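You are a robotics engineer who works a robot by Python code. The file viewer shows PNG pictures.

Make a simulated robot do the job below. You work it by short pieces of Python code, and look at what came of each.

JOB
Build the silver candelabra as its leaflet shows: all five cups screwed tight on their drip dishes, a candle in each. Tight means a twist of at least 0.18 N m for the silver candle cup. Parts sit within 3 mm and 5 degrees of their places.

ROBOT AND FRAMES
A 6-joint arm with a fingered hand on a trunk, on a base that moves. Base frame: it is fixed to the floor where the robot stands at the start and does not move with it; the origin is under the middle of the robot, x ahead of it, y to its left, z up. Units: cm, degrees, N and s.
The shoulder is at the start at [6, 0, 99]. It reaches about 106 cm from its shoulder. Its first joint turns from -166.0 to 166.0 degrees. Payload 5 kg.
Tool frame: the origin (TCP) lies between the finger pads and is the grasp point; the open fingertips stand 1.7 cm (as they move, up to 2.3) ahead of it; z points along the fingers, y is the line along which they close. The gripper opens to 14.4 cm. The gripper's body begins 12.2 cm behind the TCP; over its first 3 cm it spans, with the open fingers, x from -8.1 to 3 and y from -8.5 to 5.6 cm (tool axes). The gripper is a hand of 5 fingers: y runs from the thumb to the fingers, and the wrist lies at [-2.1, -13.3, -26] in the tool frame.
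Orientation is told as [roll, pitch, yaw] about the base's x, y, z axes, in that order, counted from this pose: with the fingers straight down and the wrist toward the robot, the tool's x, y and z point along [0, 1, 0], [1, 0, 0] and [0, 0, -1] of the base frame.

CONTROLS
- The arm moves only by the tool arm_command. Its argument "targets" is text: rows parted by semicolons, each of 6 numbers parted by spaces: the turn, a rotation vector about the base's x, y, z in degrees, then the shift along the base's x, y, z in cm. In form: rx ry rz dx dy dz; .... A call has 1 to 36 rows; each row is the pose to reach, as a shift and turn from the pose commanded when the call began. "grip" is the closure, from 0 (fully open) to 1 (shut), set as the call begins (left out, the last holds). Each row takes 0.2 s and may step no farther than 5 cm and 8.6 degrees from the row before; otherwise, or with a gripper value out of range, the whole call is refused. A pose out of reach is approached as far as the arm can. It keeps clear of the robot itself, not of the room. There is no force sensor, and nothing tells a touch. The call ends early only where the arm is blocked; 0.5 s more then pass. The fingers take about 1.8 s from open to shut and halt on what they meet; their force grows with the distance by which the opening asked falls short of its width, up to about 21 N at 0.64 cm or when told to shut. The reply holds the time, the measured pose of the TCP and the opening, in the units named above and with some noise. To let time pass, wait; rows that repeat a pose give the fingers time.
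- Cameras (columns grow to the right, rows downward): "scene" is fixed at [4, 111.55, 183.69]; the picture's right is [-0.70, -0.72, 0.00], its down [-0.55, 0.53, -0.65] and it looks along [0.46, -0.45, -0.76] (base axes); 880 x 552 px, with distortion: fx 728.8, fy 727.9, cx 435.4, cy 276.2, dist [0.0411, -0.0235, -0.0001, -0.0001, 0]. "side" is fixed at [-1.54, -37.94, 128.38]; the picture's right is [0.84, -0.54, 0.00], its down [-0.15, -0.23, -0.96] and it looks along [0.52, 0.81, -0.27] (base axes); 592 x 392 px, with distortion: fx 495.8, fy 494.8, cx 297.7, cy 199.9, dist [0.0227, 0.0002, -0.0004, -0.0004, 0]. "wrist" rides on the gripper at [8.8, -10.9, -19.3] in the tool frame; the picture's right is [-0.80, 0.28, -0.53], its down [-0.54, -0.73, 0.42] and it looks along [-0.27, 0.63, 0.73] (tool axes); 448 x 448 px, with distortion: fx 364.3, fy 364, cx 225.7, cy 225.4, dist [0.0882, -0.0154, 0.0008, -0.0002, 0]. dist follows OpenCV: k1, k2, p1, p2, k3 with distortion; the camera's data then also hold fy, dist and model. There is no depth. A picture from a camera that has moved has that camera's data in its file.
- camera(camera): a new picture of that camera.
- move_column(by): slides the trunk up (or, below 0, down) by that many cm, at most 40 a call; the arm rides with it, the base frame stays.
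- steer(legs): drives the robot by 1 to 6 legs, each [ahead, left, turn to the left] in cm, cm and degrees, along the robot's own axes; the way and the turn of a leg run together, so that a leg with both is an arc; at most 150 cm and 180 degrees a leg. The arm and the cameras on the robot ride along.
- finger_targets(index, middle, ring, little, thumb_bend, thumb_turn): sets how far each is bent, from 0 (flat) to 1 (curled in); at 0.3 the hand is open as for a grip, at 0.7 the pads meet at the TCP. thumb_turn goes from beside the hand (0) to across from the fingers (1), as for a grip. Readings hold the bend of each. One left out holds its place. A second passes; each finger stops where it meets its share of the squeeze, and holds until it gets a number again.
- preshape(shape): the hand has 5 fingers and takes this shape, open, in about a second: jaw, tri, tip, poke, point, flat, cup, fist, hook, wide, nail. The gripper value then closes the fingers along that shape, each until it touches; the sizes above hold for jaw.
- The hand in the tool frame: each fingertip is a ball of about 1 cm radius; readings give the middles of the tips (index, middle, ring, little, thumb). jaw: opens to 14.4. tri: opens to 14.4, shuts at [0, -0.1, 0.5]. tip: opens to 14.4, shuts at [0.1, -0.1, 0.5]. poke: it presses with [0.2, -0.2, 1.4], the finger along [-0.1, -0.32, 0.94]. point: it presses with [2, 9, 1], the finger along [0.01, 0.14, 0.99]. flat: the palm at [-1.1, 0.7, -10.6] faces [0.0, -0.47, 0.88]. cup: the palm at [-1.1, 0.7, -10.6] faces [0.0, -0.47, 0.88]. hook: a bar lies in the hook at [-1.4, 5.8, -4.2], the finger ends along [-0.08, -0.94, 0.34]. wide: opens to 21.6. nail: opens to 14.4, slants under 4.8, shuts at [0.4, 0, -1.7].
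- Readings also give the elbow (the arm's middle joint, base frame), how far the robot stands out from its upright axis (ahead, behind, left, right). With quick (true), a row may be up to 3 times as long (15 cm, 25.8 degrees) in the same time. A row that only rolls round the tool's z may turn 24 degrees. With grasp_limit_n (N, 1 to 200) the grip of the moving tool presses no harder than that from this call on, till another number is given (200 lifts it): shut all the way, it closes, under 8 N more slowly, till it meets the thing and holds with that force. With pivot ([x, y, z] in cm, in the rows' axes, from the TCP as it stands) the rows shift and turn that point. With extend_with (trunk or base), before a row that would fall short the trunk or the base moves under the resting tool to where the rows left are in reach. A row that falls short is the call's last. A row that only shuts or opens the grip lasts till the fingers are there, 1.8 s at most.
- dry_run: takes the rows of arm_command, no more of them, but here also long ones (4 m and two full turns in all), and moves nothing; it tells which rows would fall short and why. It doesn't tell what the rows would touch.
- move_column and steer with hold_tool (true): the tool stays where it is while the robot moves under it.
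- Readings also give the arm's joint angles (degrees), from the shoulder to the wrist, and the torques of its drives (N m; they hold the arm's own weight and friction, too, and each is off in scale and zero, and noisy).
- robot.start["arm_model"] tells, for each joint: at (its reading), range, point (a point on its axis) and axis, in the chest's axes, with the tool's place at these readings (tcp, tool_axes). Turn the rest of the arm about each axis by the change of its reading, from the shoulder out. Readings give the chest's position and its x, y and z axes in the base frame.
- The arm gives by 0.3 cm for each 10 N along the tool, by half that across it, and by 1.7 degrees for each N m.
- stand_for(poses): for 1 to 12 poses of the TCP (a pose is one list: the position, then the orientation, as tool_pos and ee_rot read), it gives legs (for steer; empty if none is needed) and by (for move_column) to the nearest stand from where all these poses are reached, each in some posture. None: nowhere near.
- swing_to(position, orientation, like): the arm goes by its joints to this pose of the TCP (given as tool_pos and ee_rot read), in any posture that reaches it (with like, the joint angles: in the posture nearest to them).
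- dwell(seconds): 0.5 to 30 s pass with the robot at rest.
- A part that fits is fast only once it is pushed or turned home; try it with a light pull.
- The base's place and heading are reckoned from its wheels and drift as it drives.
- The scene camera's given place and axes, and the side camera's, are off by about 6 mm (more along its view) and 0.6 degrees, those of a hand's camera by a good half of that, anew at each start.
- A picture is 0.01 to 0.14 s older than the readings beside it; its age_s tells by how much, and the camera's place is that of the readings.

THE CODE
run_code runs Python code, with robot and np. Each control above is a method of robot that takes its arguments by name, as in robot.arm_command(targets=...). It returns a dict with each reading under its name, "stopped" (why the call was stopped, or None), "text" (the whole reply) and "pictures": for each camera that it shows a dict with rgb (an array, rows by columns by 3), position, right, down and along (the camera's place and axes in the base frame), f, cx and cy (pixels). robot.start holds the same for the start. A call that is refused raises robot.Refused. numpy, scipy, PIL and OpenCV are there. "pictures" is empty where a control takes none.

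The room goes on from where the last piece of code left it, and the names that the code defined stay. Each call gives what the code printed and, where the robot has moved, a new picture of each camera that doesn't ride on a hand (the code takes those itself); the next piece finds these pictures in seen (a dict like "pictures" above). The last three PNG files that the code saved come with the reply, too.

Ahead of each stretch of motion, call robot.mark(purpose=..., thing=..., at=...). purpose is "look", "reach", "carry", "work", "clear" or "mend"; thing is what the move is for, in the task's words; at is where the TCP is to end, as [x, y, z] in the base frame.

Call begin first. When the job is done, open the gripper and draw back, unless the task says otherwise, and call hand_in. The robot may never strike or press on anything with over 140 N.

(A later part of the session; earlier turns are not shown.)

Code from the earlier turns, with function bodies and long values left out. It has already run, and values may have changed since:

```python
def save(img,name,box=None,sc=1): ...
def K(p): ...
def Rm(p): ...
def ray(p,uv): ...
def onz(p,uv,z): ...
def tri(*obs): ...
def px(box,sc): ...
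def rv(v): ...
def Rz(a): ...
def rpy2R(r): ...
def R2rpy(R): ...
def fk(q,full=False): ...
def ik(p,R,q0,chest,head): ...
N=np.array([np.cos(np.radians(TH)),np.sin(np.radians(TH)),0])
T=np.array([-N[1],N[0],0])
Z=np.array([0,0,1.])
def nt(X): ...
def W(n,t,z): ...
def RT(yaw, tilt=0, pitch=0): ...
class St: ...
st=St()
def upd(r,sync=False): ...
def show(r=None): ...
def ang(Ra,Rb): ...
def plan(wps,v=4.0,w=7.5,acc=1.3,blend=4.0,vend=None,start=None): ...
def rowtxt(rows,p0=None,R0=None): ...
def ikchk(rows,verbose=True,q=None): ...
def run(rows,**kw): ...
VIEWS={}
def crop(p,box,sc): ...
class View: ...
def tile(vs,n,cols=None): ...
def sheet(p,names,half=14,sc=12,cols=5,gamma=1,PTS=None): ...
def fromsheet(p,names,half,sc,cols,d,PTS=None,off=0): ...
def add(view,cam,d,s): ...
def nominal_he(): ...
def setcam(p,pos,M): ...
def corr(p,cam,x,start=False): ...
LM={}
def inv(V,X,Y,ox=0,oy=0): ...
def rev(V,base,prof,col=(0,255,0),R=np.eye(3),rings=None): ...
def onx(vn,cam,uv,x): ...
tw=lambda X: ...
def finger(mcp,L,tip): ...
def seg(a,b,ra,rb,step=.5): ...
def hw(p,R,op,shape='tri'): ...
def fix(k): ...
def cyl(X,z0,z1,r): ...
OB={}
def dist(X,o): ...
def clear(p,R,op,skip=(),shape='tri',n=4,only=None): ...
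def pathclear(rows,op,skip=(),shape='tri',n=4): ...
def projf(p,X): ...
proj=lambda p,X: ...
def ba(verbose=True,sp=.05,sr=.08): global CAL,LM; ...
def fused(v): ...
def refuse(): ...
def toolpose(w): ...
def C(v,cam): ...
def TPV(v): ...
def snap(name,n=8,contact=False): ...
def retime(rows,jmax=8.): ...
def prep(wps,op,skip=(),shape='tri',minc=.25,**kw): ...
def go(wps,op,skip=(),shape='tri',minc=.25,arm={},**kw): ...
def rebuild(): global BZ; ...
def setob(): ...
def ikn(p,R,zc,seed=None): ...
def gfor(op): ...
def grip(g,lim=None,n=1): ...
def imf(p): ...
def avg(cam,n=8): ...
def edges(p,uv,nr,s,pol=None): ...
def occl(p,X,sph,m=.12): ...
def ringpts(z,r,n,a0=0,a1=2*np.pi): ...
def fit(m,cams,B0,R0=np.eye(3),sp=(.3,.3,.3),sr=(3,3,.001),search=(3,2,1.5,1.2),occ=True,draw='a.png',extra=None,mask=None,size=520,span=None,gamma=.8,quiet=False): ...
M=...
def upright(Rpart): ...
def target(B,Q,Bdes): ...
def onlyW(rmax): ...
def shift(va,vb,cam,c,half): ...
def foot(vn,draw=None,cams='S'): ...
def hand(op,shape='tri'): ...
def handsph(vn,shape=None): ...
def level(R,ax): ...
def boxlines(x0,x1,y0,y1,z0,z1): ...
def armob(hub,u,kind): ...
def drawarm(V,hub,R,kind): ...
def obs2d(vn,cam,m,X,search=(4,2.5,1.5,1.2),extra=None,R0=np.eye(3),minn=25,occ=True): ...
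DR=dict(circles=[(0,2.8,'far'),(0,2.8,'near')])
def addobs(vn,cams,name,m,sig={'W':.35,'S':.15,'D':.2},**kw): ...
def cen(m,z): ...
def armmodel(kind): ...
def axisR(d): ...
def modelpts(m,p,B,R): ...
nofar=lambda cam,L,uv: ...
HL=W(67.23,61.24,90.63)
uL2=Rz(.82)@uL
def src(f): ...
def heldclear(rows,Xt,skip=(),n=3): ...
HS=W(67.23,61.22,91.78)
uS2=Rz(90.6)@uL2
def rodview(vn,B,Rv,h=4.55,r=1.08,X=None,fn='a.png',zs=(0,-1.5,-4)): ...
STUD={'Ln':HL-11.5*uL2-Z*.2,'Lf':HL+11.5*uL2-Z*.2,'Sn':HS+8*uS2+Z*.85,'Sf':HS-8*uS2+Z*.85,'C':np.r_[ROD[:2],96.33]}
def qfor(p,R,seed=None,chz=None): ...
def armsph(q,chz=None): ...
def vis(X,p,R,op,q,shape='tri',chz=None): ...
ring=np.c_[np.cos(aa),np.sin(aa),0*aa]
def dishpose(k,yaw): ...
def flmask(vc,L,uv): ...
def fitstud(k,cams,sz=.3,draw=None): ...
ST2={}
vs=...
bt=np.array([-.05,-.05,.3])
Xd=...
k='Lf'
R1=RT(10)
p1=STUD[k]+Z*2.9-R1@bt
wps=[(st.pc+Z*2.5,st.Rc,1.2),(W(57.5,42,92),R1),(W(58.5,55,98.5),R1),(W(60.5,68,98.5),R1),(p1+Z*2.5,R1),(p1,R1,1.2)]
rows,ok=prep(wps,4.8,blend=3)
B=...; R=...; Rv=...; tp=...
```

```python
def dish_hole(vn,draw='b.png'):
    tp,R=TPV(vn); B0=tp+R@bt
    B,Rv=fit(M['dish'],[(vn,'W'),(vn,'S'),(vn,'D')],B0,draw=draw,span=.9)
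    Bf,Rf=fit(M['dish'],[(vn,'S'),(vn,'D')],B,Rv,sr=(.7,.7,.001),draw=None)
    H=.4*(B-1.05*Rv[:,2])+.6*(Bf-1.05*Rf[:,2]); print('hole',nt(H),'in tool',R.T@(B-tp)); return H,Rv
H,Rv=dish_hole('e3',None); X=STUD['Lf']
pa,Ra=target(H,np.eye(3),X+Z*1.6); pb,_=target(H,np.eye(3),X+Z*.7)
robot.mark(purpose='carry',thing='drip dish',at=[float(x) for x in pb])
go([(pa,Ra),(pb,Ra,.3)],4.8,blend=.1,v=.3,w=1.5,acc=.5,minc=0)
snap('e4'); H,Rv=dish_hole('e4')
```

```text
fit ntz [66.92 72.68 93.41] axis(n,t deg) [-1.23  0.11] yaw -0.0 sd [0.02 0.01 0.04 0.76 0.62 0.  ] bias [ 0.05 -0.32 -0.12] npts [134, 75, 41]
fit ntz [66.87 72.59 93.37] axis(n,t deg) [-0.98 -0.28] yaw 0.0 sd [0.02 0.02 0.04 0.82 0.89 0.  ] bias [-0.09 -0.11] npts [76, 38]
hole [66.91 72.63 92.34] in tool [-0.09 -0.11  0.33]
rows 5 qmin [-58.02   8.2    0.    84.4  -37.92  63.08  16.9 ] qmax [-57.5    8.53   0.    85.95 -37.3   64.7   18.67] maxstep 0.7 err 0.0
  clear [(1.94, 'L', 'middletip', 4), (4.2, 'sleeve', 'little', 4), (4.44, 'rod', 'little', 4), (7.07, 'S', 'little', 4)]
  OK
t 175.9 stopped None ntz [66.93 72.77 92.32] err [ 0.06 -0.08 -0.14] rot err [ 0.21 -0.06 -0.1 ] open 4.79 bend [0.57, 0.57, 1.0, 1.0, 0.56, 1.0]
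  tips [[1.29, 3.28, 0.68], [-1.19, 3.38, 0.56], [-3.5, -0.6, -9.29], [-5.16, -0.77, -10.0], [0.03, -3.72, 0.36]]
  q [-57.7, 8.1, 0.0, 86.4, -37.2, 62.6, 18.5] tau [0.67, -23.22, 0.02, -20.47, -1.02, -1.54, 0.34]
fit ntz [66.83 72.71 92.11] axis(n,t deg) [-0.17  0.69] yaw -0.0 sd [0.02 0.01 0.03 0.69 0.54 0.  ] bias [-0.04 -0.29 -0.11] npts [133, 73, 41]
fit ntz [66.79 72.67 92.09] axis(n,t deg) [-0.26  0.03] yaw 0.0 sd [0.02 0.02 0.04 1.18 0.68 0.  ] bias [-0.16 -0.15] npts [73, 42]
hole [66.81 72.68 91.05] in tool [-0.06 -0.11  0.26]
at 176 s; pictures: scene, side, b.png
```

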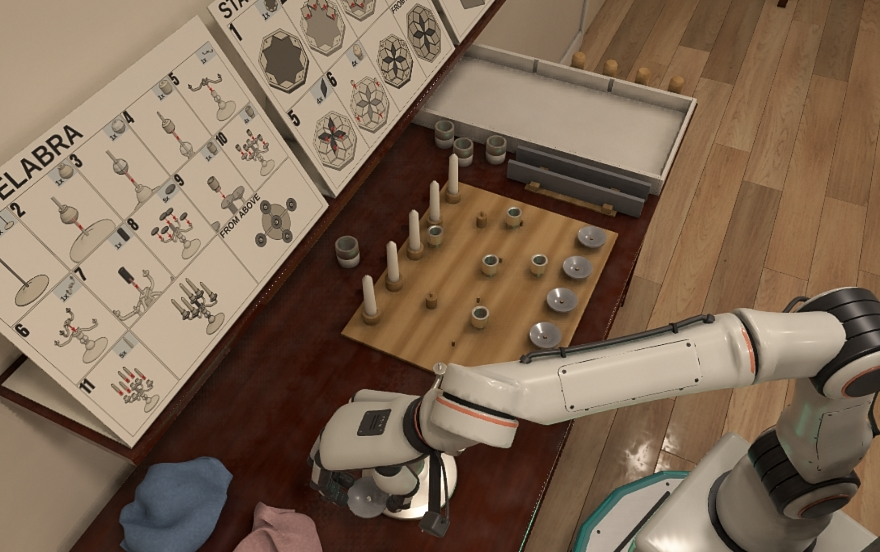

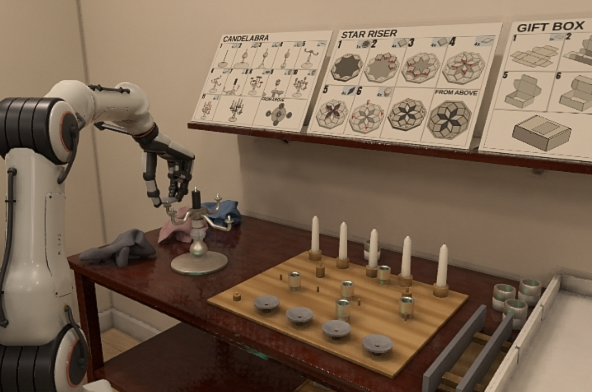

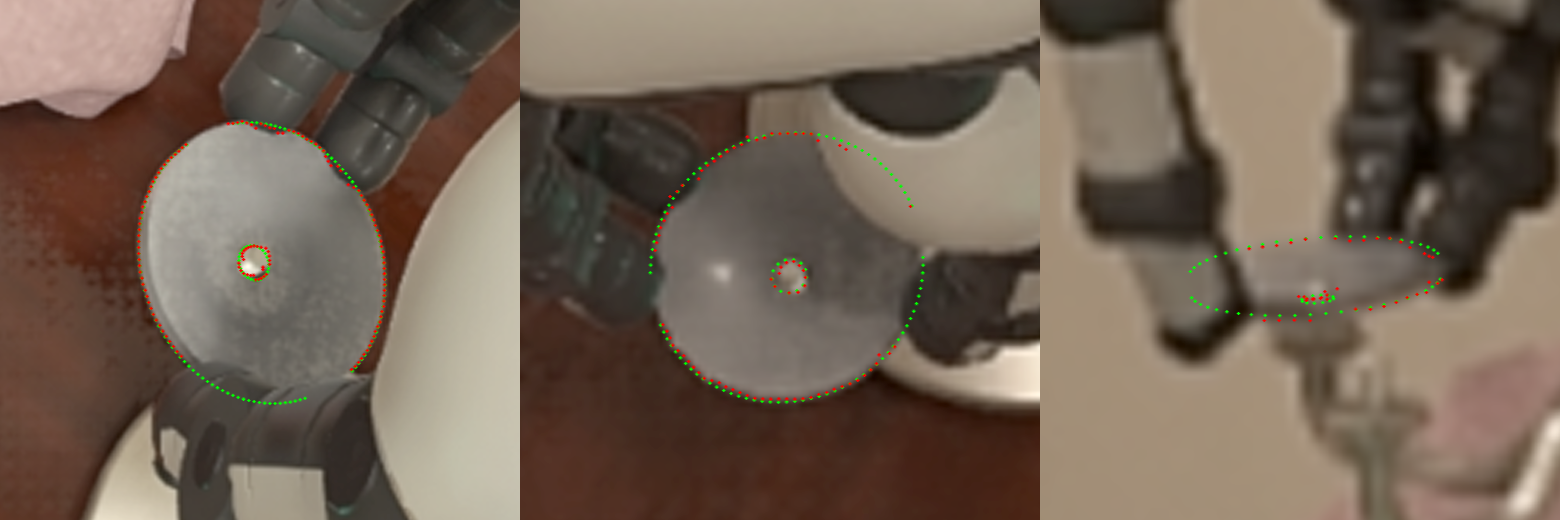

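```python
def dish_down(k,H):
    pb=st.pc-Z*(H[2]-STUD[k][2]-.1)
    robot.mark(purpose='carry',thing='drip dish',at=[float(x) for x in pb])
    go([(pb,st.Rc)],4.8,v=.3,acc=.5,minc=0)
    OB['dish'+k]=[cyl(STUD[k],STUD[k][2]+.5,STUD[k][2]+1.1,2.82),cyl(STUD[k],STUD[k][2],STUD[k][2]+.5,1.8)]
    robot.mark(purpose='clear',thing='drip dish',at=[float(x) for x in st.pc+Z*4])
    run([(st.pc,st.Rc),(st.pc+Z*.1,st.Rc)],grip=gfor(7.0))
def reach_dish(k,yaw,via,vn,seat=None):
    pg,Rg=dishpose(k,yaw)
    wps=via+[(pg+Z*7,Rg),(pg+Z*2,Rg,2.5),(pg,Rg,1.0)]
    robot.mark(purpose='reach',thing='drip dish',at=[float(x) for x in pg])
    go(wps,7.0,blend=3,minc=.2); snap(vn); tp,R=TPV(vn)
    B,Rv=fit(M['dish'],[(vn,'W'),(vn,'S'),(vn,'D')],np.r_[LM[k][:2],79.3],draw='b.png',span=.9); print('in tool',R.T@(B-tp))
    if seat: fit(M['dish'],[(vn,'S'),(vn,'D')],STUD[seat]+Z*1.07,draw='a.png',span=.9); print('seat',nt(STUD[seat]+Z*1.07))
dish_down('Lf',H)
reach_dish('d2',10,[(st.pc+Z*4.5,st.Rc),(W(62,66,101),RT(10)),(W(59,50,100),RT(10))],'e5','Lf')
```

```text
rows 2 qmin [-58.02   8.1    0.    86.33 -37.75  62.29  18.5 ] qmax [-57.7    8.47   0.    86.68 -37.2   62.67  19.22] maxstep 0.6 err 0.0
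  clear [(1.71, 'L', 'middletip', 1), (3.98, 'sleeve', 'little', 1), (4.34, 'rod', 'little', 1), (6.66, 'S', 'little', 1)]
  OK
t 176.5 stopped None ntz [66.73 72.72 91.97] err [-0.14 -0.13  0.01] rot err [ 0.2   0.03 -0.1 ] open 4.79 bend [0.57, 0.57, 1.0, 1.0, 0.56, 1.0]
  tips [[1.29, 3.28, 0.68], [-1.19, 3.38, 0.56], [-3.5, -0.6, -9.29], [-5.16, -0.77, -10.0], [0.03, -3.72, 0.36]]
  q [-57.6, 7.9, 0.0, 87.3, -37.1, 61.8, 19.0] tau [0.8, -23.54, -0.13, -20.25, -1.08, -1.55, 0.29]
t 178.3 stopped None ntz [66.72 72.75 92.02] err [-0.15 -0.1  -0.04] rot err [ 0.21 -0.06 -0.1 ] open 6.98 bend [0.51, 0.5, 0.95, 0.96, 0.5, 1.0]
  tips [[1.22, 4.47, 0.62], [-1.19, 4.47, 0.6], [-3.54, -1.01, -7.87], [-5.17, -1.16, -8.76], [-0.01, -4.56, 0.41]]
  q [-57.7, 7.9, 0.0, 87.2, -37.2, 61.9, 19.0] tau [0.24, -22.76, -0.06, -20.58, -1.09, -1.45, 0.34]
rows 22 qmin [-58.02 -22.99   0.    81.47 -38.35  45.13 -65.4 ] qmax [  3.66   8.61   0.   130.25  20.07  72.69  19.  ] maxstep 7.6 err 0.0
  clear [(0.74, 'd2', 'thumbtip', 21), (1.01, 'dishLf', 'thumbtip', 0), (1.15, 'board', 'middletip', 21), (1.7, 'table', 'middletip', 21)]
  OK
t 183.8 stopped None ntz [57.35 28.82 79.5 ] err [-0.02  0.1   0.  ] rot err [0.  0.  0.1] open 6.98 bend [0.5, 0.5, 0.95, 0.96, 0.5, 1.0]
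  tips [[1.22, 4.47, 0.62], [-1.19, 4.47, 0.6], [-3.54, -1.01, -7.87], [-5.17, -1.16, -8.76], [-0.01, -4.56, 0.41]]
  q [3.8, -16.7, 0.0, 130.1, 20.3, 45.4, -65.9] tau [0.06, -11.56, -0.15, -19.77, 1.31, -0.48, 0.32]
fit ntz [57.34 28.65 79.33] axis(n,t deg) [-0.03 -2.08] yaw 0.0 sd [0.02 0.01 0.03 0.58 0.61 0.  ] bias [-0.17 -0.22 -0.07] npts [160, 77, 45]
in tool [-0.11 -0.07  0.19]
fit ntz [66.71 72.61 91.67] axis(n,t deg) [-1.09 -1.72] yaw -0.0 sd [0.02 0.02 0.05 1.17 1.04 0.  ] bias [-0.14 -0.05] npts [104, 45]
seat [66.87 72.71 91.52]
at 184 s; pictures: scene, side, b.png, a.png
```

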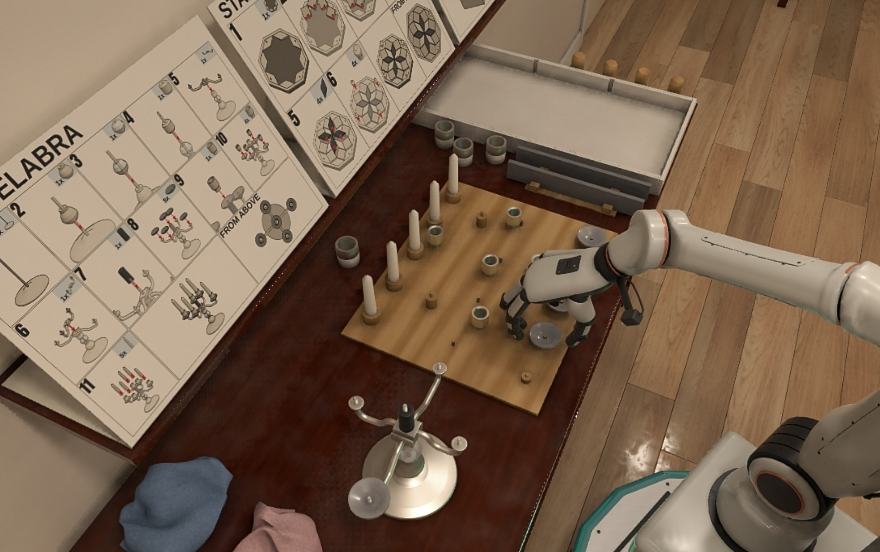

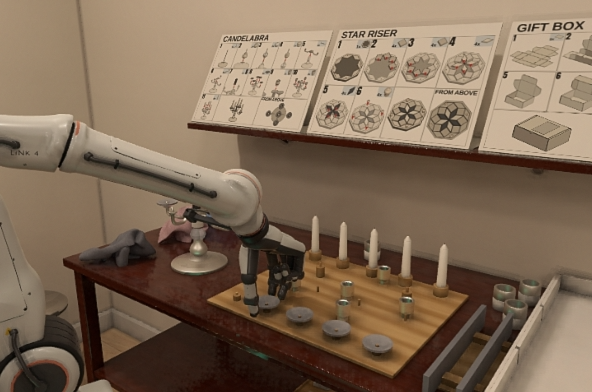

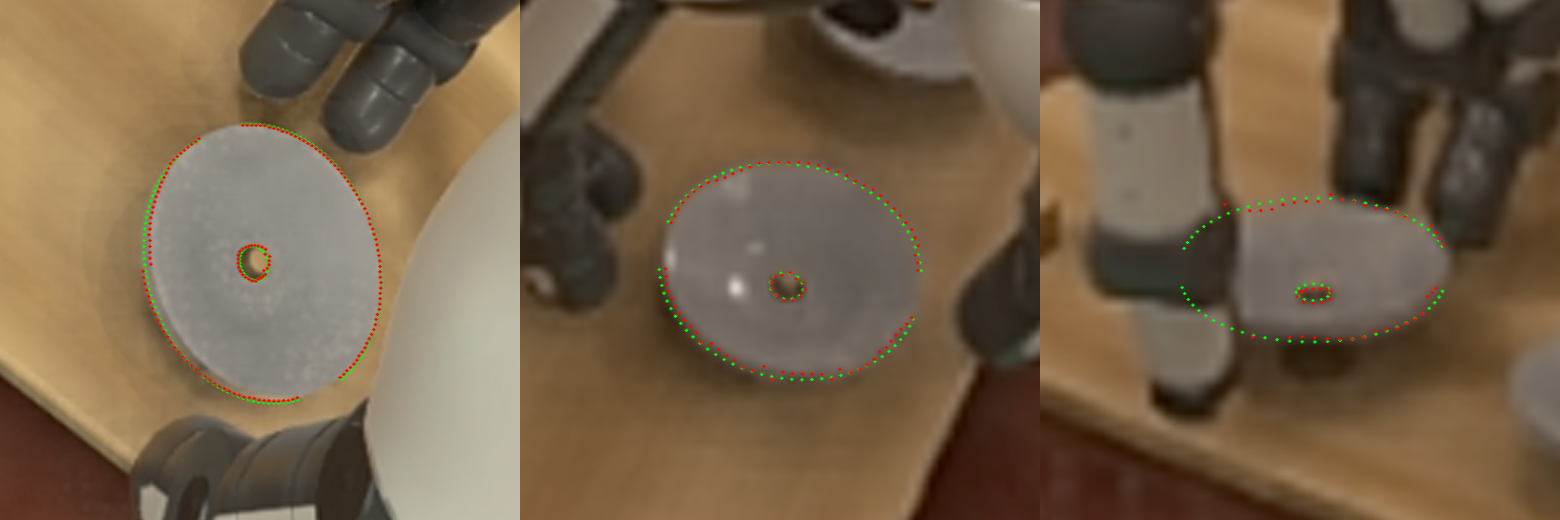

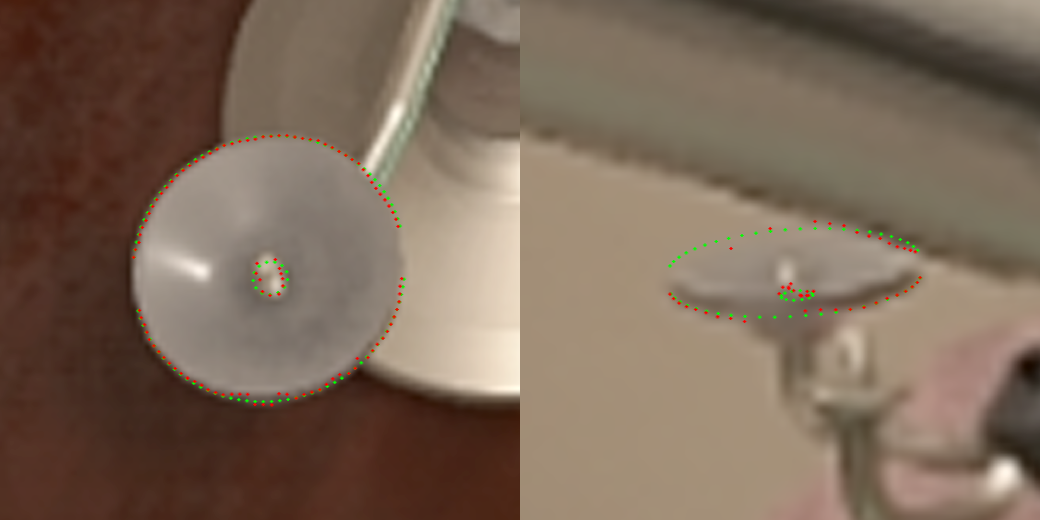

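```python
def restud(k,vn):
    X=fitstud(k,[(vn,'S')],sz=.001); print(k,'moved',nt(X-STUD[k])); STUD[k]=X
for k in('Ln','Sn','Sf'): restud(k,'e5')
def rearm():
    global uL2,uS2
    OB['L']=armob(HL,uL2,'L'); OB['S']=armob(HS,uS2,'S')
def carry_dish(d,k,yaw,via,vn):
    grip(1.0,8); del OB[d]
    R1=RT(yaw); p1=STUD[k]+Z*2.95-R1@bt
    wps=[(st.pc+Z*2.5,st.Rc,1.2)]+via+[(p1+Z*2.5,R1),(p1,R1,1.2)]
    rows,ok=prep(wps,4.8,blend=3); hc=heldclear(rows,Xd,skip=('board','table')); print(hc)
    if not ok or hc[0][0]<.3: raise RuntimeError('guard')
    robot.mark(purpose='carry',thing='drip dish',at=[float(x) for x in p1])
    run(rows); snap(vn); return dish_hole(vn)
H,Rv=carry_dish('d2','Sf',32,[(W(62,34,92),RT(15)),(W(74,50,98),RT(30))],'e6'); print(nt(STUD['Sf']))
```

```text
fit ntz [67.71 49.72 90.47] axis(n,t deg) [ 0. -0.] yaw -0.0 sd [0.03 0.03 0.   0.   0.   0.  ] bias [-0.4] npts [34]
Ln moved [ 0.18 -0.03  0.  ]
fit ntz [59.21 60.77 92.66] axis(n,t deg) [-0. -0.] yaw 0.0 sd [0.02 0.02 0.   0.   0.   0.  ] bias [-0.27] npts [37]
Sn moved [ 0.   -0.12  0.  ]
fit ntz [75.17 61.57 92.68] axis(n,t deg) [ 0. -0.] yaw 0.0 sd [0.02 0.02 0.   0.   0.   0.  ] bias [-0.1] npts [36]
Sf moved [ 0.    0.09 -0.  ]
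t 185.5 stopped None ntz [57.37 28.83 79.5 ] err [-0.   0.1  0. ] rot err [0.  0.  0.1] open 4.85 bend [0.57, 0.57, 0.99, 1.0, 0.55, 1.0]
  tips [[1.19, 3.24, 0.6], [-1.2, 3.29, 0.5], [-3.51, -0.99, -8.63], [-5.09, -1.08, -9.48], [-0.02, -3.72, 0.37]]
  q [3.8, -16.7, 0.0, 130.1, 20.3, 45.4, -65.9] tau [0.61, -11.95, -0.08, -19.63, 1.22, -0.35, 0.32]
rows 18 qmin [-36.93 -17.91   0.    71.6   -8.62  45.4  -65.9 ] qmax [  3.8   13.69   0.   130.1   20.3   69.99 -35.91] maxstep 6.7 err 0.01
  clear [(1.97, 'board', 'middletip', 0), (2.44, 'sleeve', 'thumbtip', 17), (2.52, 'table', 'middletip', 0), (2.59, 'S', 'thumbtip', 17)]
  OK
[(0.65, 'S', 17), (3.27, 'd3', 0), (3.98, 'sleeve', 17)]
t 189.6 stopped None ntz [75.38 61.47 95.79] err [ 0.19 -0.18 -0.14] rot err [ 0.   0.  -0.1] open 4.81 bend [0.57, 0.57, 1.0, 1.0, 0.56, 1.0]
  tips [[1.28, 3.18, 0.59], [-1.19, 3.27, 0.61], [-3.64, -0.58, -9.27], [-5.13, -0.69, -9.94], [0.09, -3.78, 0.41]]
  q [-36.5, 13.1, 0.0, 75.2, -6.9, 65.8, -36.4] tau [0.93, -25.64, -0.06, -20.2, 0.76, -1.23, 0.29]
fit ntz [75.25 61.42 95.53] axis(n,t deg) [-0.18 -0.16] yaw 0.0 sd [0.02 0.01 0.03 0.69 0.5  0.  ] bias [-0.02 -0.23  0.01] npts [131, 90, 30]
fit ntz [75.19 61.43 95.5 ] axis(n,t deg) [-0.46 -0.53] yaw 0.0 sd [0.03 0.02 0.05 0.86 0.59 0.  ] bias [-0.19 -0.02] npts [90, 30]
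hole [75.22 61.44 94.46] in tool [-0.08 -0.1   0.37]
[75.17 61.57 92.68]
at 190 s; pictures: scene, side, b.png
```

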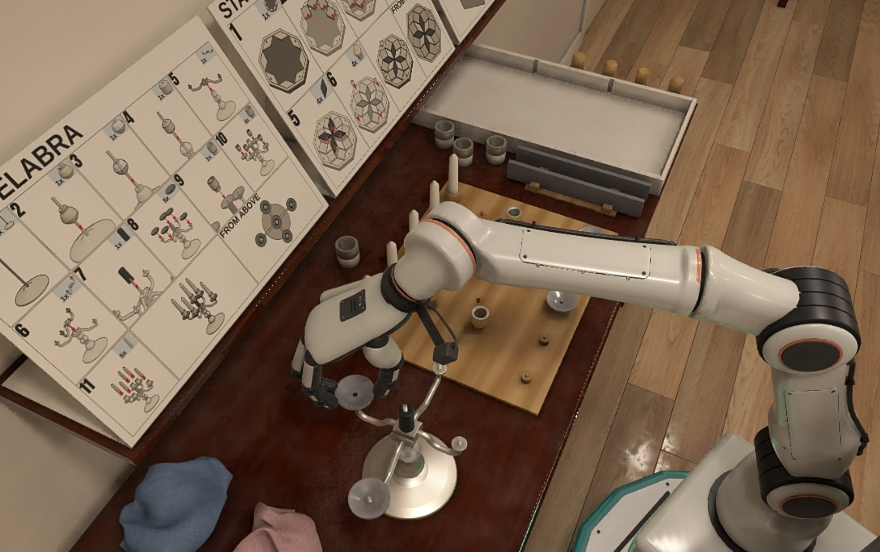

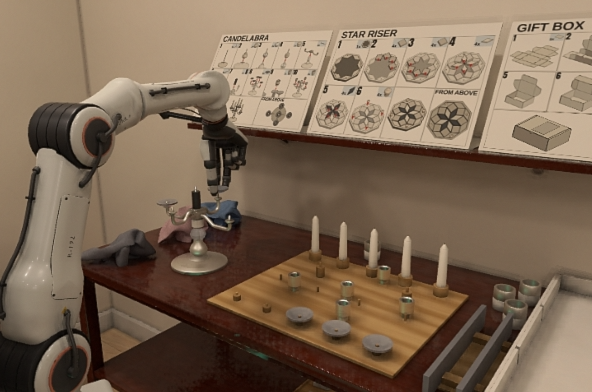

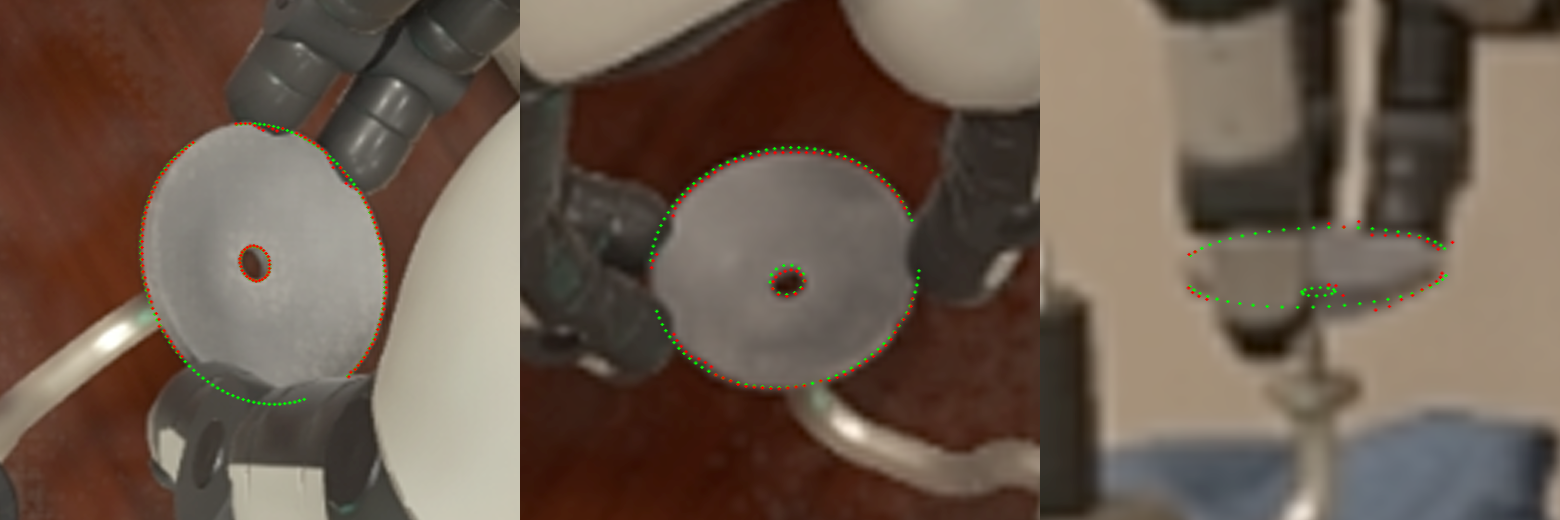

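```python
def dish_on(k,H,vn,off=(0.03,0)):
    X=STUD[k]+N*off[0]+T*off[1]
    pa,Ra=target(H,np.eye(3),X+Z*1.55); pb,_=target(H,np.eye(3),X+Z*.7)
    robot.mark(purpose='carry',thing='drip dish',at=[float(x) for x in pb])
    go([(pa,Ra),(pb,Ra,.3)],4.8,blend=.1,v=.3,w=1.5,acc=.5,minc=0)
    snap(vn); return dish_hole(vn)
H,Rv=dish_on('Sf',H,'e7')
```

```text
rows 4 qmin [-36.98  13.01   0.    75.2   -7.09  63.78 -36.4 ] qmax [-36.5   13.16   0.    76.99  -6.49  65.8  -35.61] maxstep 0.6 err 0.0
  clear [(1.96, 'S', 'thumbtip', 3), (1.97, 'sleeve', 'thumb', 3), (2.5, 'rod', 'thumb', 3), (3.6, 'L', 'thumbtip', 3)]
  OK
t 190.9 stopped None ntz [75.15 61.74 94.84] err [-0.02 -0.04 -0.01] rot err [ 0.   0.  -0.1] open 4.82 bend [0.57, 0.57, 1.0, 1.0, 0.56, 1.0]
  tips [[1.26, 3.15, 0.55], [-1.19, 3.27, 0.61], [-3.64, -0.58, -9.27], [-5.13, -0.69, -9.94], [0.09, -3.78, 0.41]]
  q [-36.7, 12.8, 0.0, 77.1, -6.2, 63.9, -35.9] tau [0.54, -25.36, -0.14, -20.71, 0.63, -1.14, 0.29]
fit ntz [75.14 61.63 94.5 ] axis(n,t deg) [-0.07 -0.58] yaw -0.0 sd [0.02 0.01 0.03 0.66 0.49 0.  ] bias [ 0.   -0.07 -0.05] npts [130, 90, 32]
fit ntz [75.08 61.62 94.46] axis(n,t deg) [-0.45 -0.53] yaw -0.0 sd [0.03 0.02 0.04 0.61 0.77 0.  ] bias [-0.09 -0.06] npts [91, 32]
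hole [75.11 61.63 93.43] in tool [-0.07 -0.13  0.33]
at 191 s; pictures: scene, side, b.png
```

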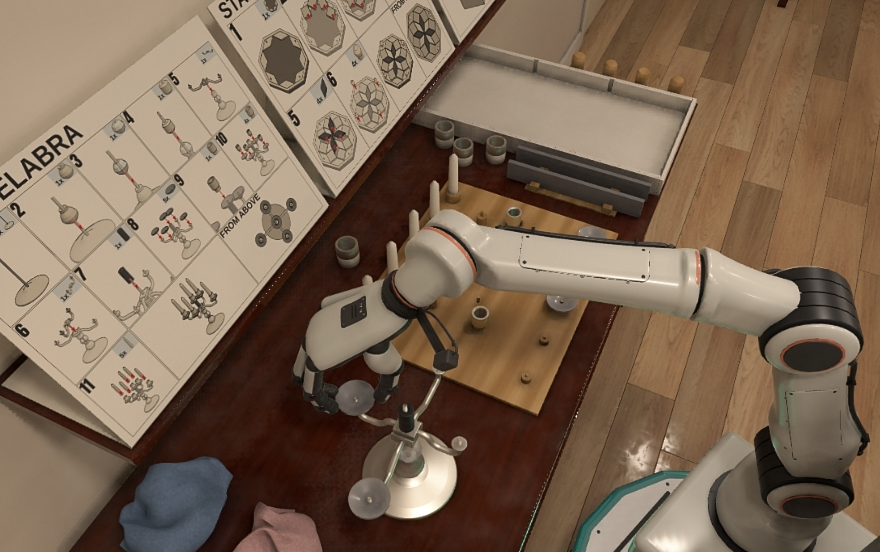

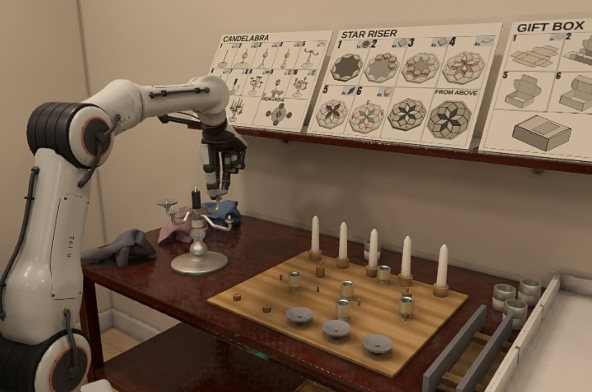

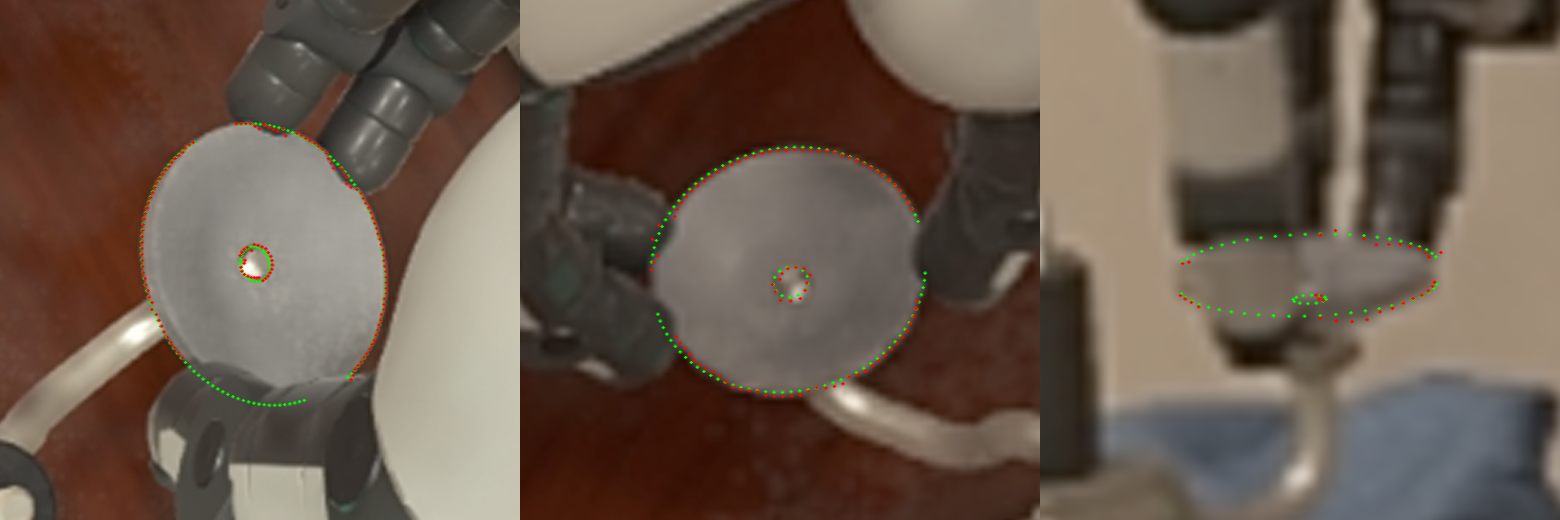

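```python
dish_down('Sf',H)
reach_dish('d3',15,[(st.pc+Z*4.5,st.Rc),(W(73,48,98),RT(28))],'e8','Sf')
for k in('Ln','Sn'): restud(k,'e8')
```

```text
rows 3 qmin [-36.97  12.8    0.    77.1   -6.32  62.68 -35.9 ] qmax [-36.7   12.96   0.    78.04  -6.    63.9  -35.49] maxstep 0.5 err 0.0
  clear [(1.61, 'S', 'thumbtip', 2), (1.81, 'sleeve', 'thumb', 2), (2.45, 'rod', 'thumb', 2), (3.16, 'L', 'thumbtip', 2)]
  OK
t 192.0 stopped None ntz [75.22 61.75 94.2 ] err [ 0.05 -0.03 -0.  ] rot err [ 0.   0.  -0.1] open 4.83 bend [0.57, 0.57, 1.0, 1.0, 0.56, 1.0]
  tips [[1.26, 3.15, 0.55], [-1.19, 3.27, 0.61], [-3.64, -0.58, -9.27], [-5.13, -0.69, -9.94], [-0.01, -3.73, 0.4]]
  q [-36.7, 12.7, 0.0, 78.2, -5.7, 62.7, -35.8] tau [0.58, -24.52, -0.12, -20.37, 0.76, -1.31, 0.34]
t 194.3 stopped None ntz [75.19 61.76 94.23] err [ 0.02 -0.02 -0.07] rot err [ 0.   0.  -0.1] open 6.91 bend [0.51, 0.5, 0.95, 0.96, 0.5, 1.0]
  tips [[1.32, 4.42, 0.62], [-1.2, 4.45, 0.63], [-3.52, -1.0, -7.78], [-5.19, -1.25, -8.84], [0.01, -4.68, 0.45]]
  q [-36.8, 12.7, 0.0, 78.2, -5.7, 62.7, -35.7] tau [0.65, -25.24, -0.04, -20.16, 0.77, -1.3, 0.33]
rows 20 qmin [-36.97 -10.66   0.    72.17  -8.5   56.09 -89.33] qmax [ 17.14  13.47   0.   121.82  24.53  70.29 -35.68] maxstep 5.4 err 0.0
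  clear [(0.73, 'd3', 'thumbtip', 19), (0.97, 'dishSf', 'thumbtip', 0), (1.15, 'board', 'middletip', 19), (1.7, 'table', 'middletip', 19)]
  OK
t 199.1 stopped None ntz [57.4  19.78 79.34] err [-0.08 -0.08 -0.16] rot err [ 0.1   0.03 -0.1 ] open 6.92 bend [0.51, 0.5, 0.95, 0.96, 0.5, 1.0]
  tips [[1.31, 4.53, 0.7], [-1.2, 4.45, 0.63], [-3.52, -1.0, -7.78], [-5.19, -1.25, -8.84], [0.01, -4.68, 0.45]]
  q [17.4, -7.1, 0.0, 121.6, 24.6, 56.4, -89.6] tau [0.19, -15.19, 0.02, -18.67, 1.81, 0.34, 0.32]
fit ntz [57.46 19.86 79.33] axis(n,t deg) [ 3.28 -2.03] yaw -0.0 sd [0.02 0.01 0.03 0.51 0.49 0.  ] bias [-0.1  -0.12  0.29] npts [163, 77, 46]
in tool [0.05 0.03 0.06]
fit ntz [75.1  61.63 93.93] axis(n,t deg) [-1.02 -0.38] yaw -0.0 sd [0.04 0.03 0.07 1.08 1.1  0.  ] bias [-0.25  0.01] npts [98, 24]
seat [75.17 61.57 93.75]
fit ntz [67.75 49.74 90.47] axis(n,t deg) [ 0. -0.] yaw -0.0 sd [0.03 0.03 0.   0.   0.   0.  ] bias [-0.38] npts [34]
Ln moved [ 0.03  0.02 -0.  ]
fit ntz [59.21 60.77 92.66] axis(n,t deg) [-0. -0.] yaw 0.0 sd [0.02 0.02 0.   0.   0.   0.  ] bias [-0.25] npts [37]
Sn moved [ 0. -0. -0.]
at 199 s; pictures: scene, side, b.png, a.png
```

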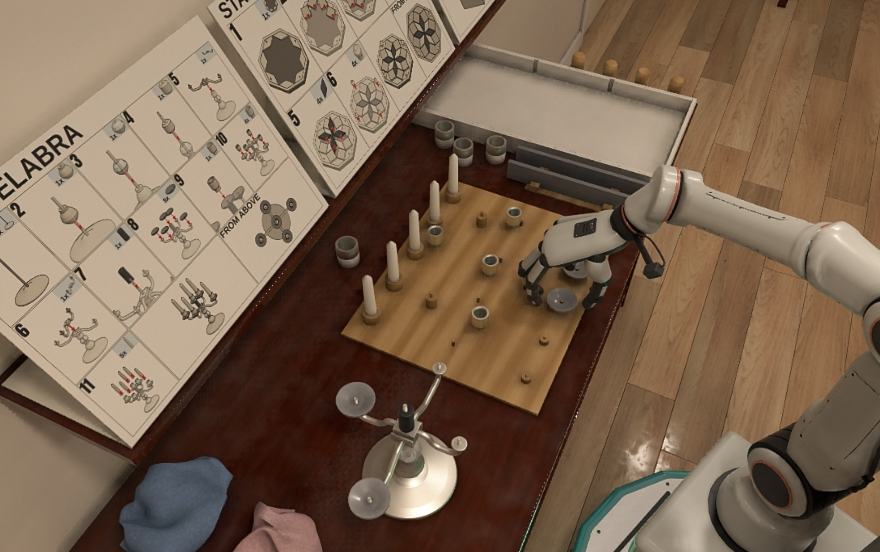

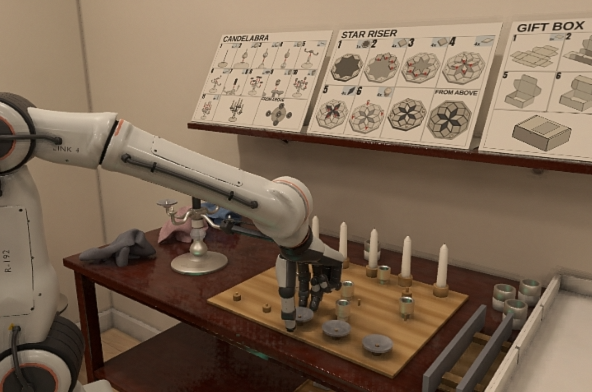

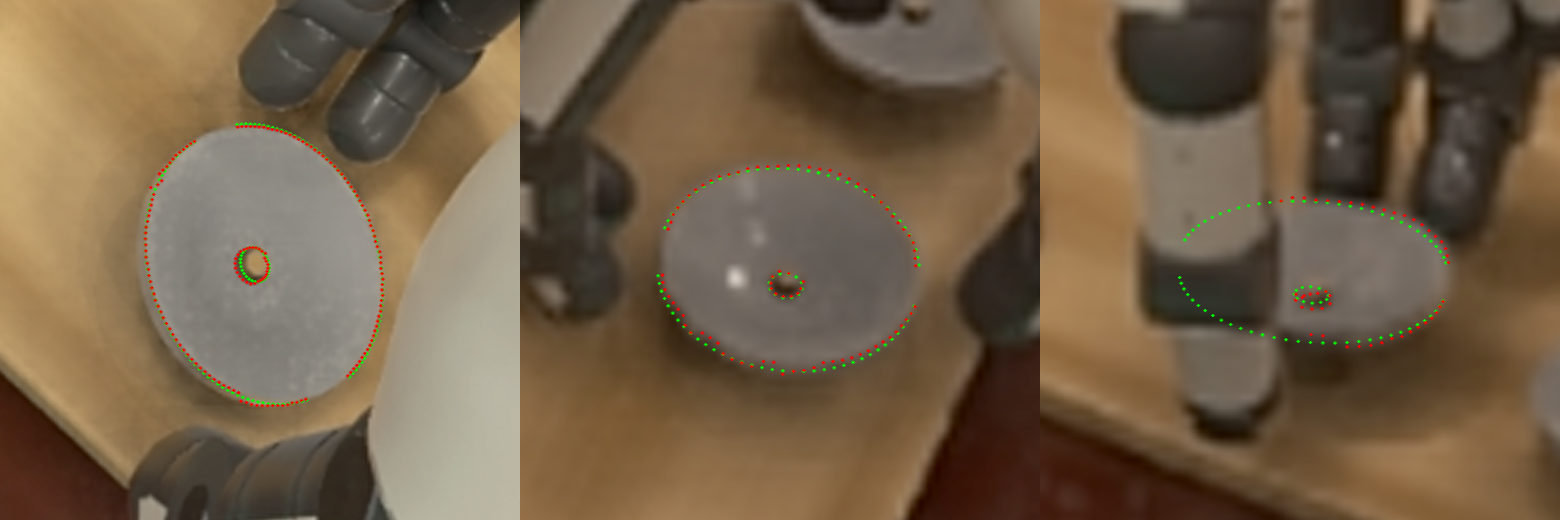

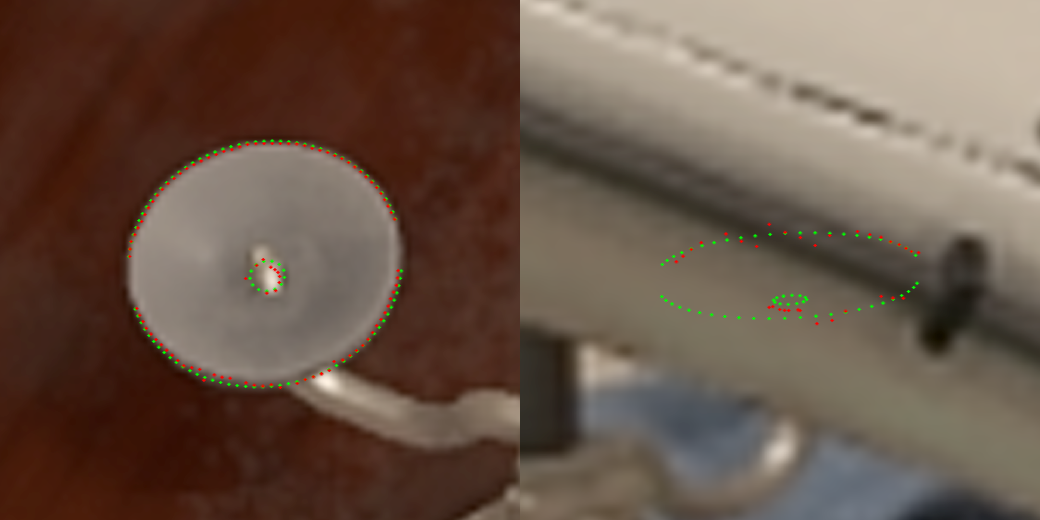

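```python
_hs_old=handsph
def handsph(vn,shape=None):
    f_,p_=_hs_old(vn,shape); r=VIEWS[vn]['r']; c=np.array(r['chest position'],float); hd=r['robot x, y, heading'][2]
    pts=np.array(fk(np.array(r['joint angles'],float),True)[2])@Rz(hd).T+c
    return f_,np.vstack([p_,seg(pts[1],pts[3],7,6.5,2),seg(pts[3],pts[4],6.5,5,2),seg(pts[4],pts[5],4.8,4.2,2)])
def carry_dish(d,k,yaw,via,vn,dz=0):
    run([(st.pc+Z*dz,st.Rc)],grip=1.0,grasp_limit_n=8) if dz else grip(1.0,8)
    if st.r['opening']>5.3: grip(1.0,8)
    del OB[d]
    R1=RT(yaw); p1=STUD[k]+Z*2.95-R1@bt
    wps=[(st.pc+Z*2.5,st.Rc,1.2)]+via+[(p1+Z*2.5,R1),(p1,R1,1.2)]
    rows,ok=prep(wps,4.8,blend=3); hc=heldclear(rows,Xd,skip=('board','table')); print(hc)
    if not ok or hc[0][0]<.3: raise RuntimeError('guard')
    robot.mark(purpose='carry',thing='drip dish',at=[float(x) for x in p1])
    run(rows); snap(vn); return dish_hole(vn)
H,Rv=carry_dish('d3','Sn',55,[(W(57.5,30,92),RT(22)),(W(57.5,50,98.5),RT(50))],'e9'); print(nt(STUD['Sn']))
```

```text
t 200.4 stopped None ntz [57.6  19.88 79.49] err [ 0.13  0.02 -0.01] rot err [ 0.1   0.03 -0.1 ] open 4.76 bend [0.57, 0.58, 0.96, 0.97, 0.56, 1.0]
  tips [[1.17, 3.23, 0.63], [-1.17, 3.17, 0.69], [-3.47, -1.0, -8.06], [-5.05, -1.17, -9.01], [-0.03, -3.84, 0.32]]
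  q [17.2, -7.2, 0.0, 121.6, 24.7, 56.2, -89.4] tau [1.07, -15.49, -0.07, -18.4, 1.71, 0.44, 0.27]
rows 18 qmin [-36.35 -18.04   0.    95.7    3.64  56.2  -89.4 ] qmax [ 17.2   -7.2    0.   121.6   24.7   80.48 -65.05] maxstep 5.5 err 0.01
  clear [(1.99, 'board', 'middletip', 0), (2.54, 'table', 'middletip', 0), (2.58, 'S', 'indextip', 17), (2.7, 'rod', 'ring', 17)]
  OK
[(0.63, 'S', 17), (3.19, 'd4', 0), (4.11, 'sleeve', 17)]
t 204.6 stopped None ntz [59.32 60.81 95.9 ] err [ 0.12 -0.03 -0.01] rot err [ 0.   0.  -0.2] open 4.77 bend [0.58, 0.58, 1.0, 1.0, 0.55, 1.0]
  tips [[1.24, 3.2, 0.62], [-1.18, 3.08, 0.69], [-3.57, -0.67, -9.23], [-5.18, -0.7, -10.04], [-0.03, -3.84, 0.32]]
  q [-36.0, -7.4, 0.0, 98.6, 5.6, 71.7, -65.5] tau [0.6, -16.69, -0.17, -19.89, 1.62, -0.49, 0.32]
fit ntz [59.1  60.68 95.74] axis(n,t deg) [-0.13 -0.52] yaw 0.0 sd [0.01 0.01 0.02 0.66 0.5  0.  ] bias [ 0.01 -0.16 -0.06] npts [136, 68, 33]
fit ntz [59.03 60.67 95.72] axis(n,t deg) [-0.77 -0.3 ] yaw -0.0 sd [0.03 0.02 0.03 0.62 0.92 0.  ] bias [-0.42 -0.02] npts [68, 33]
hole [59.07 60.68 94.68] in tool [ 0.04 -0.22  0.15]
[59.21 60.77 92.66]
at 205 s; pictures: scene, side, b.png
```

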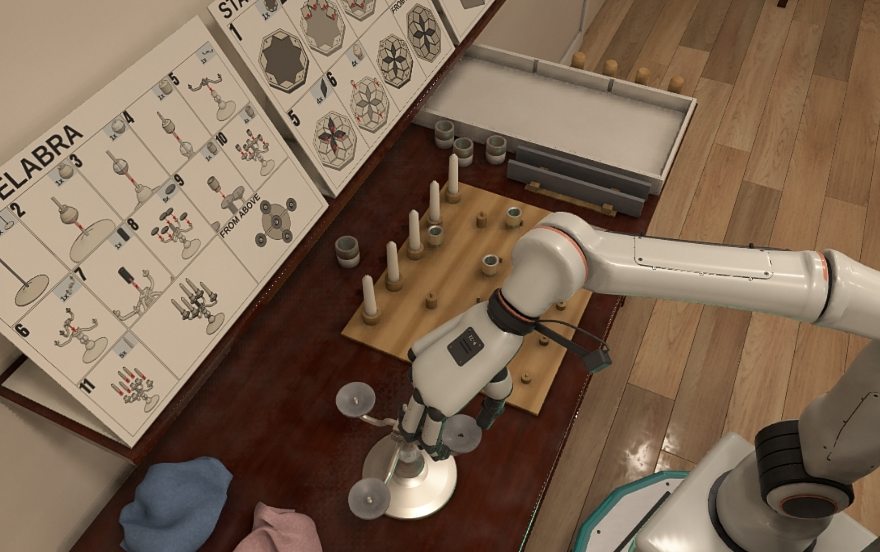

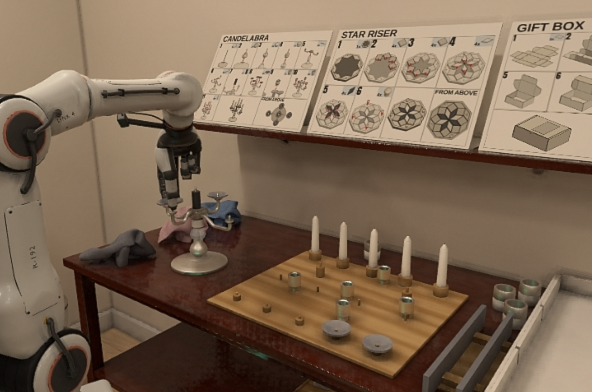

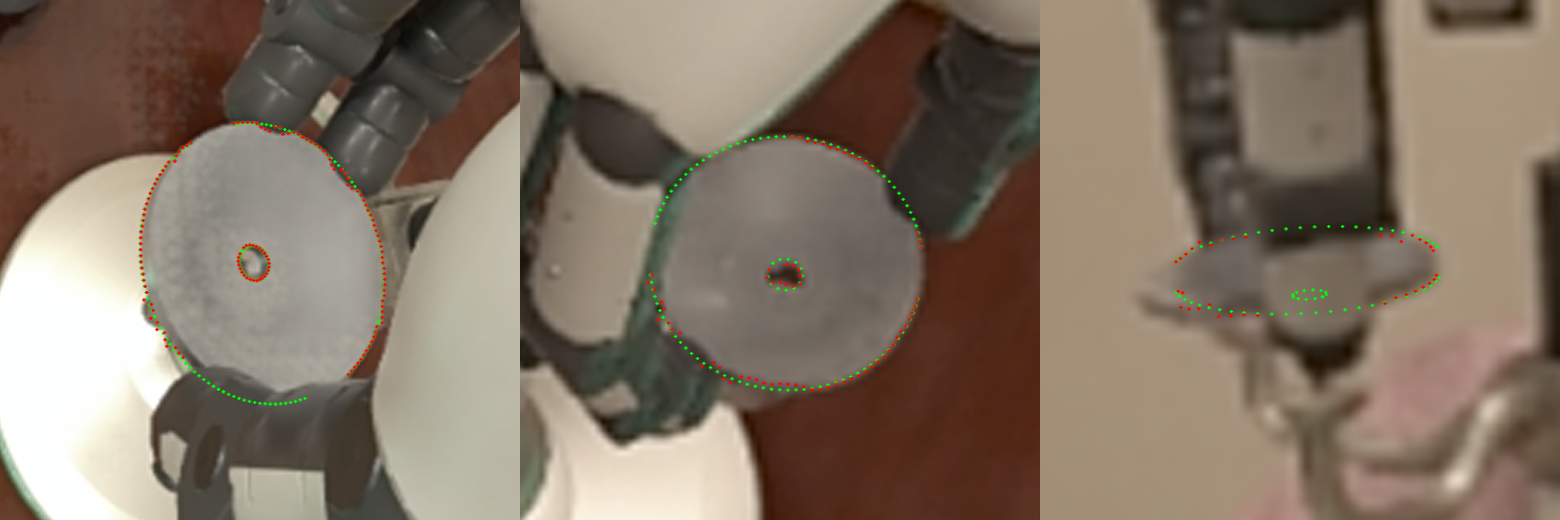

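```python
H,Rv=dish_on('Sn',H+N*.02,'e10',off=(.03,0))
```

```text
rows 5 qmin [-36.34  -7.4    0.    98.6    5.6   69.41 -65.5 ] qmax [-36.    -7.17   0.   100.36   6.65  71.7  -65.31] maxstep 0.6 err 0.0
  clear [(1.59, 'rod', 'ring', 4), (1.87, 'S', 'thumbtip', 4), (2.23, 'sleeve', 'ring', 4), (3.3, 'L', 'middletip', 4)]
  OK
t 206.0 stopped None ntz [59.45 60.94 94.61] err [0.1  0.01 0.02] rot err [ 0.   0.  -0.2] open 4.77 bend [0.58, 0.58, 1.0, 1.0, 0.55, 1.0]
  tips [[1.24, 3.2, 0.62], [-1.18, 3.08, 0.69], [-3.57, -0.67, -9.23], [-5.18, -0.7, -10.04], [-0.03, -3.84, 0.32]]
  q [-36.1, -7.3, 0.0, 100.3, 6.7, 69.7, -65.7] tau [0.75, -16.84, -0.12, -20.28, 1.54, -0.41, 0.31]
fit ntz [59.26 60.83 94.46] axis(n,t deg) [0.14 0.32] yaw 0.0 sd [0.02 0.01 0.02 0.55 0.47 0.  ] bias [-0.01  0.08  0.  ] npts [134, 63, 32]
fit ntz [59.21 60.84 94.45] axis(n,t deg) [ 0.3  -0.02] yaw -0.0 sd [0.02 0.02 0.03 0.74 0.69 0.  ] bias [-0.03 -0.01] npts [63, 31]
hole [59.22 60.83 93.4 ] in tool [ 0.05 -0.19  0.15]
at 206 s; pictures: scene, side, b.png
```

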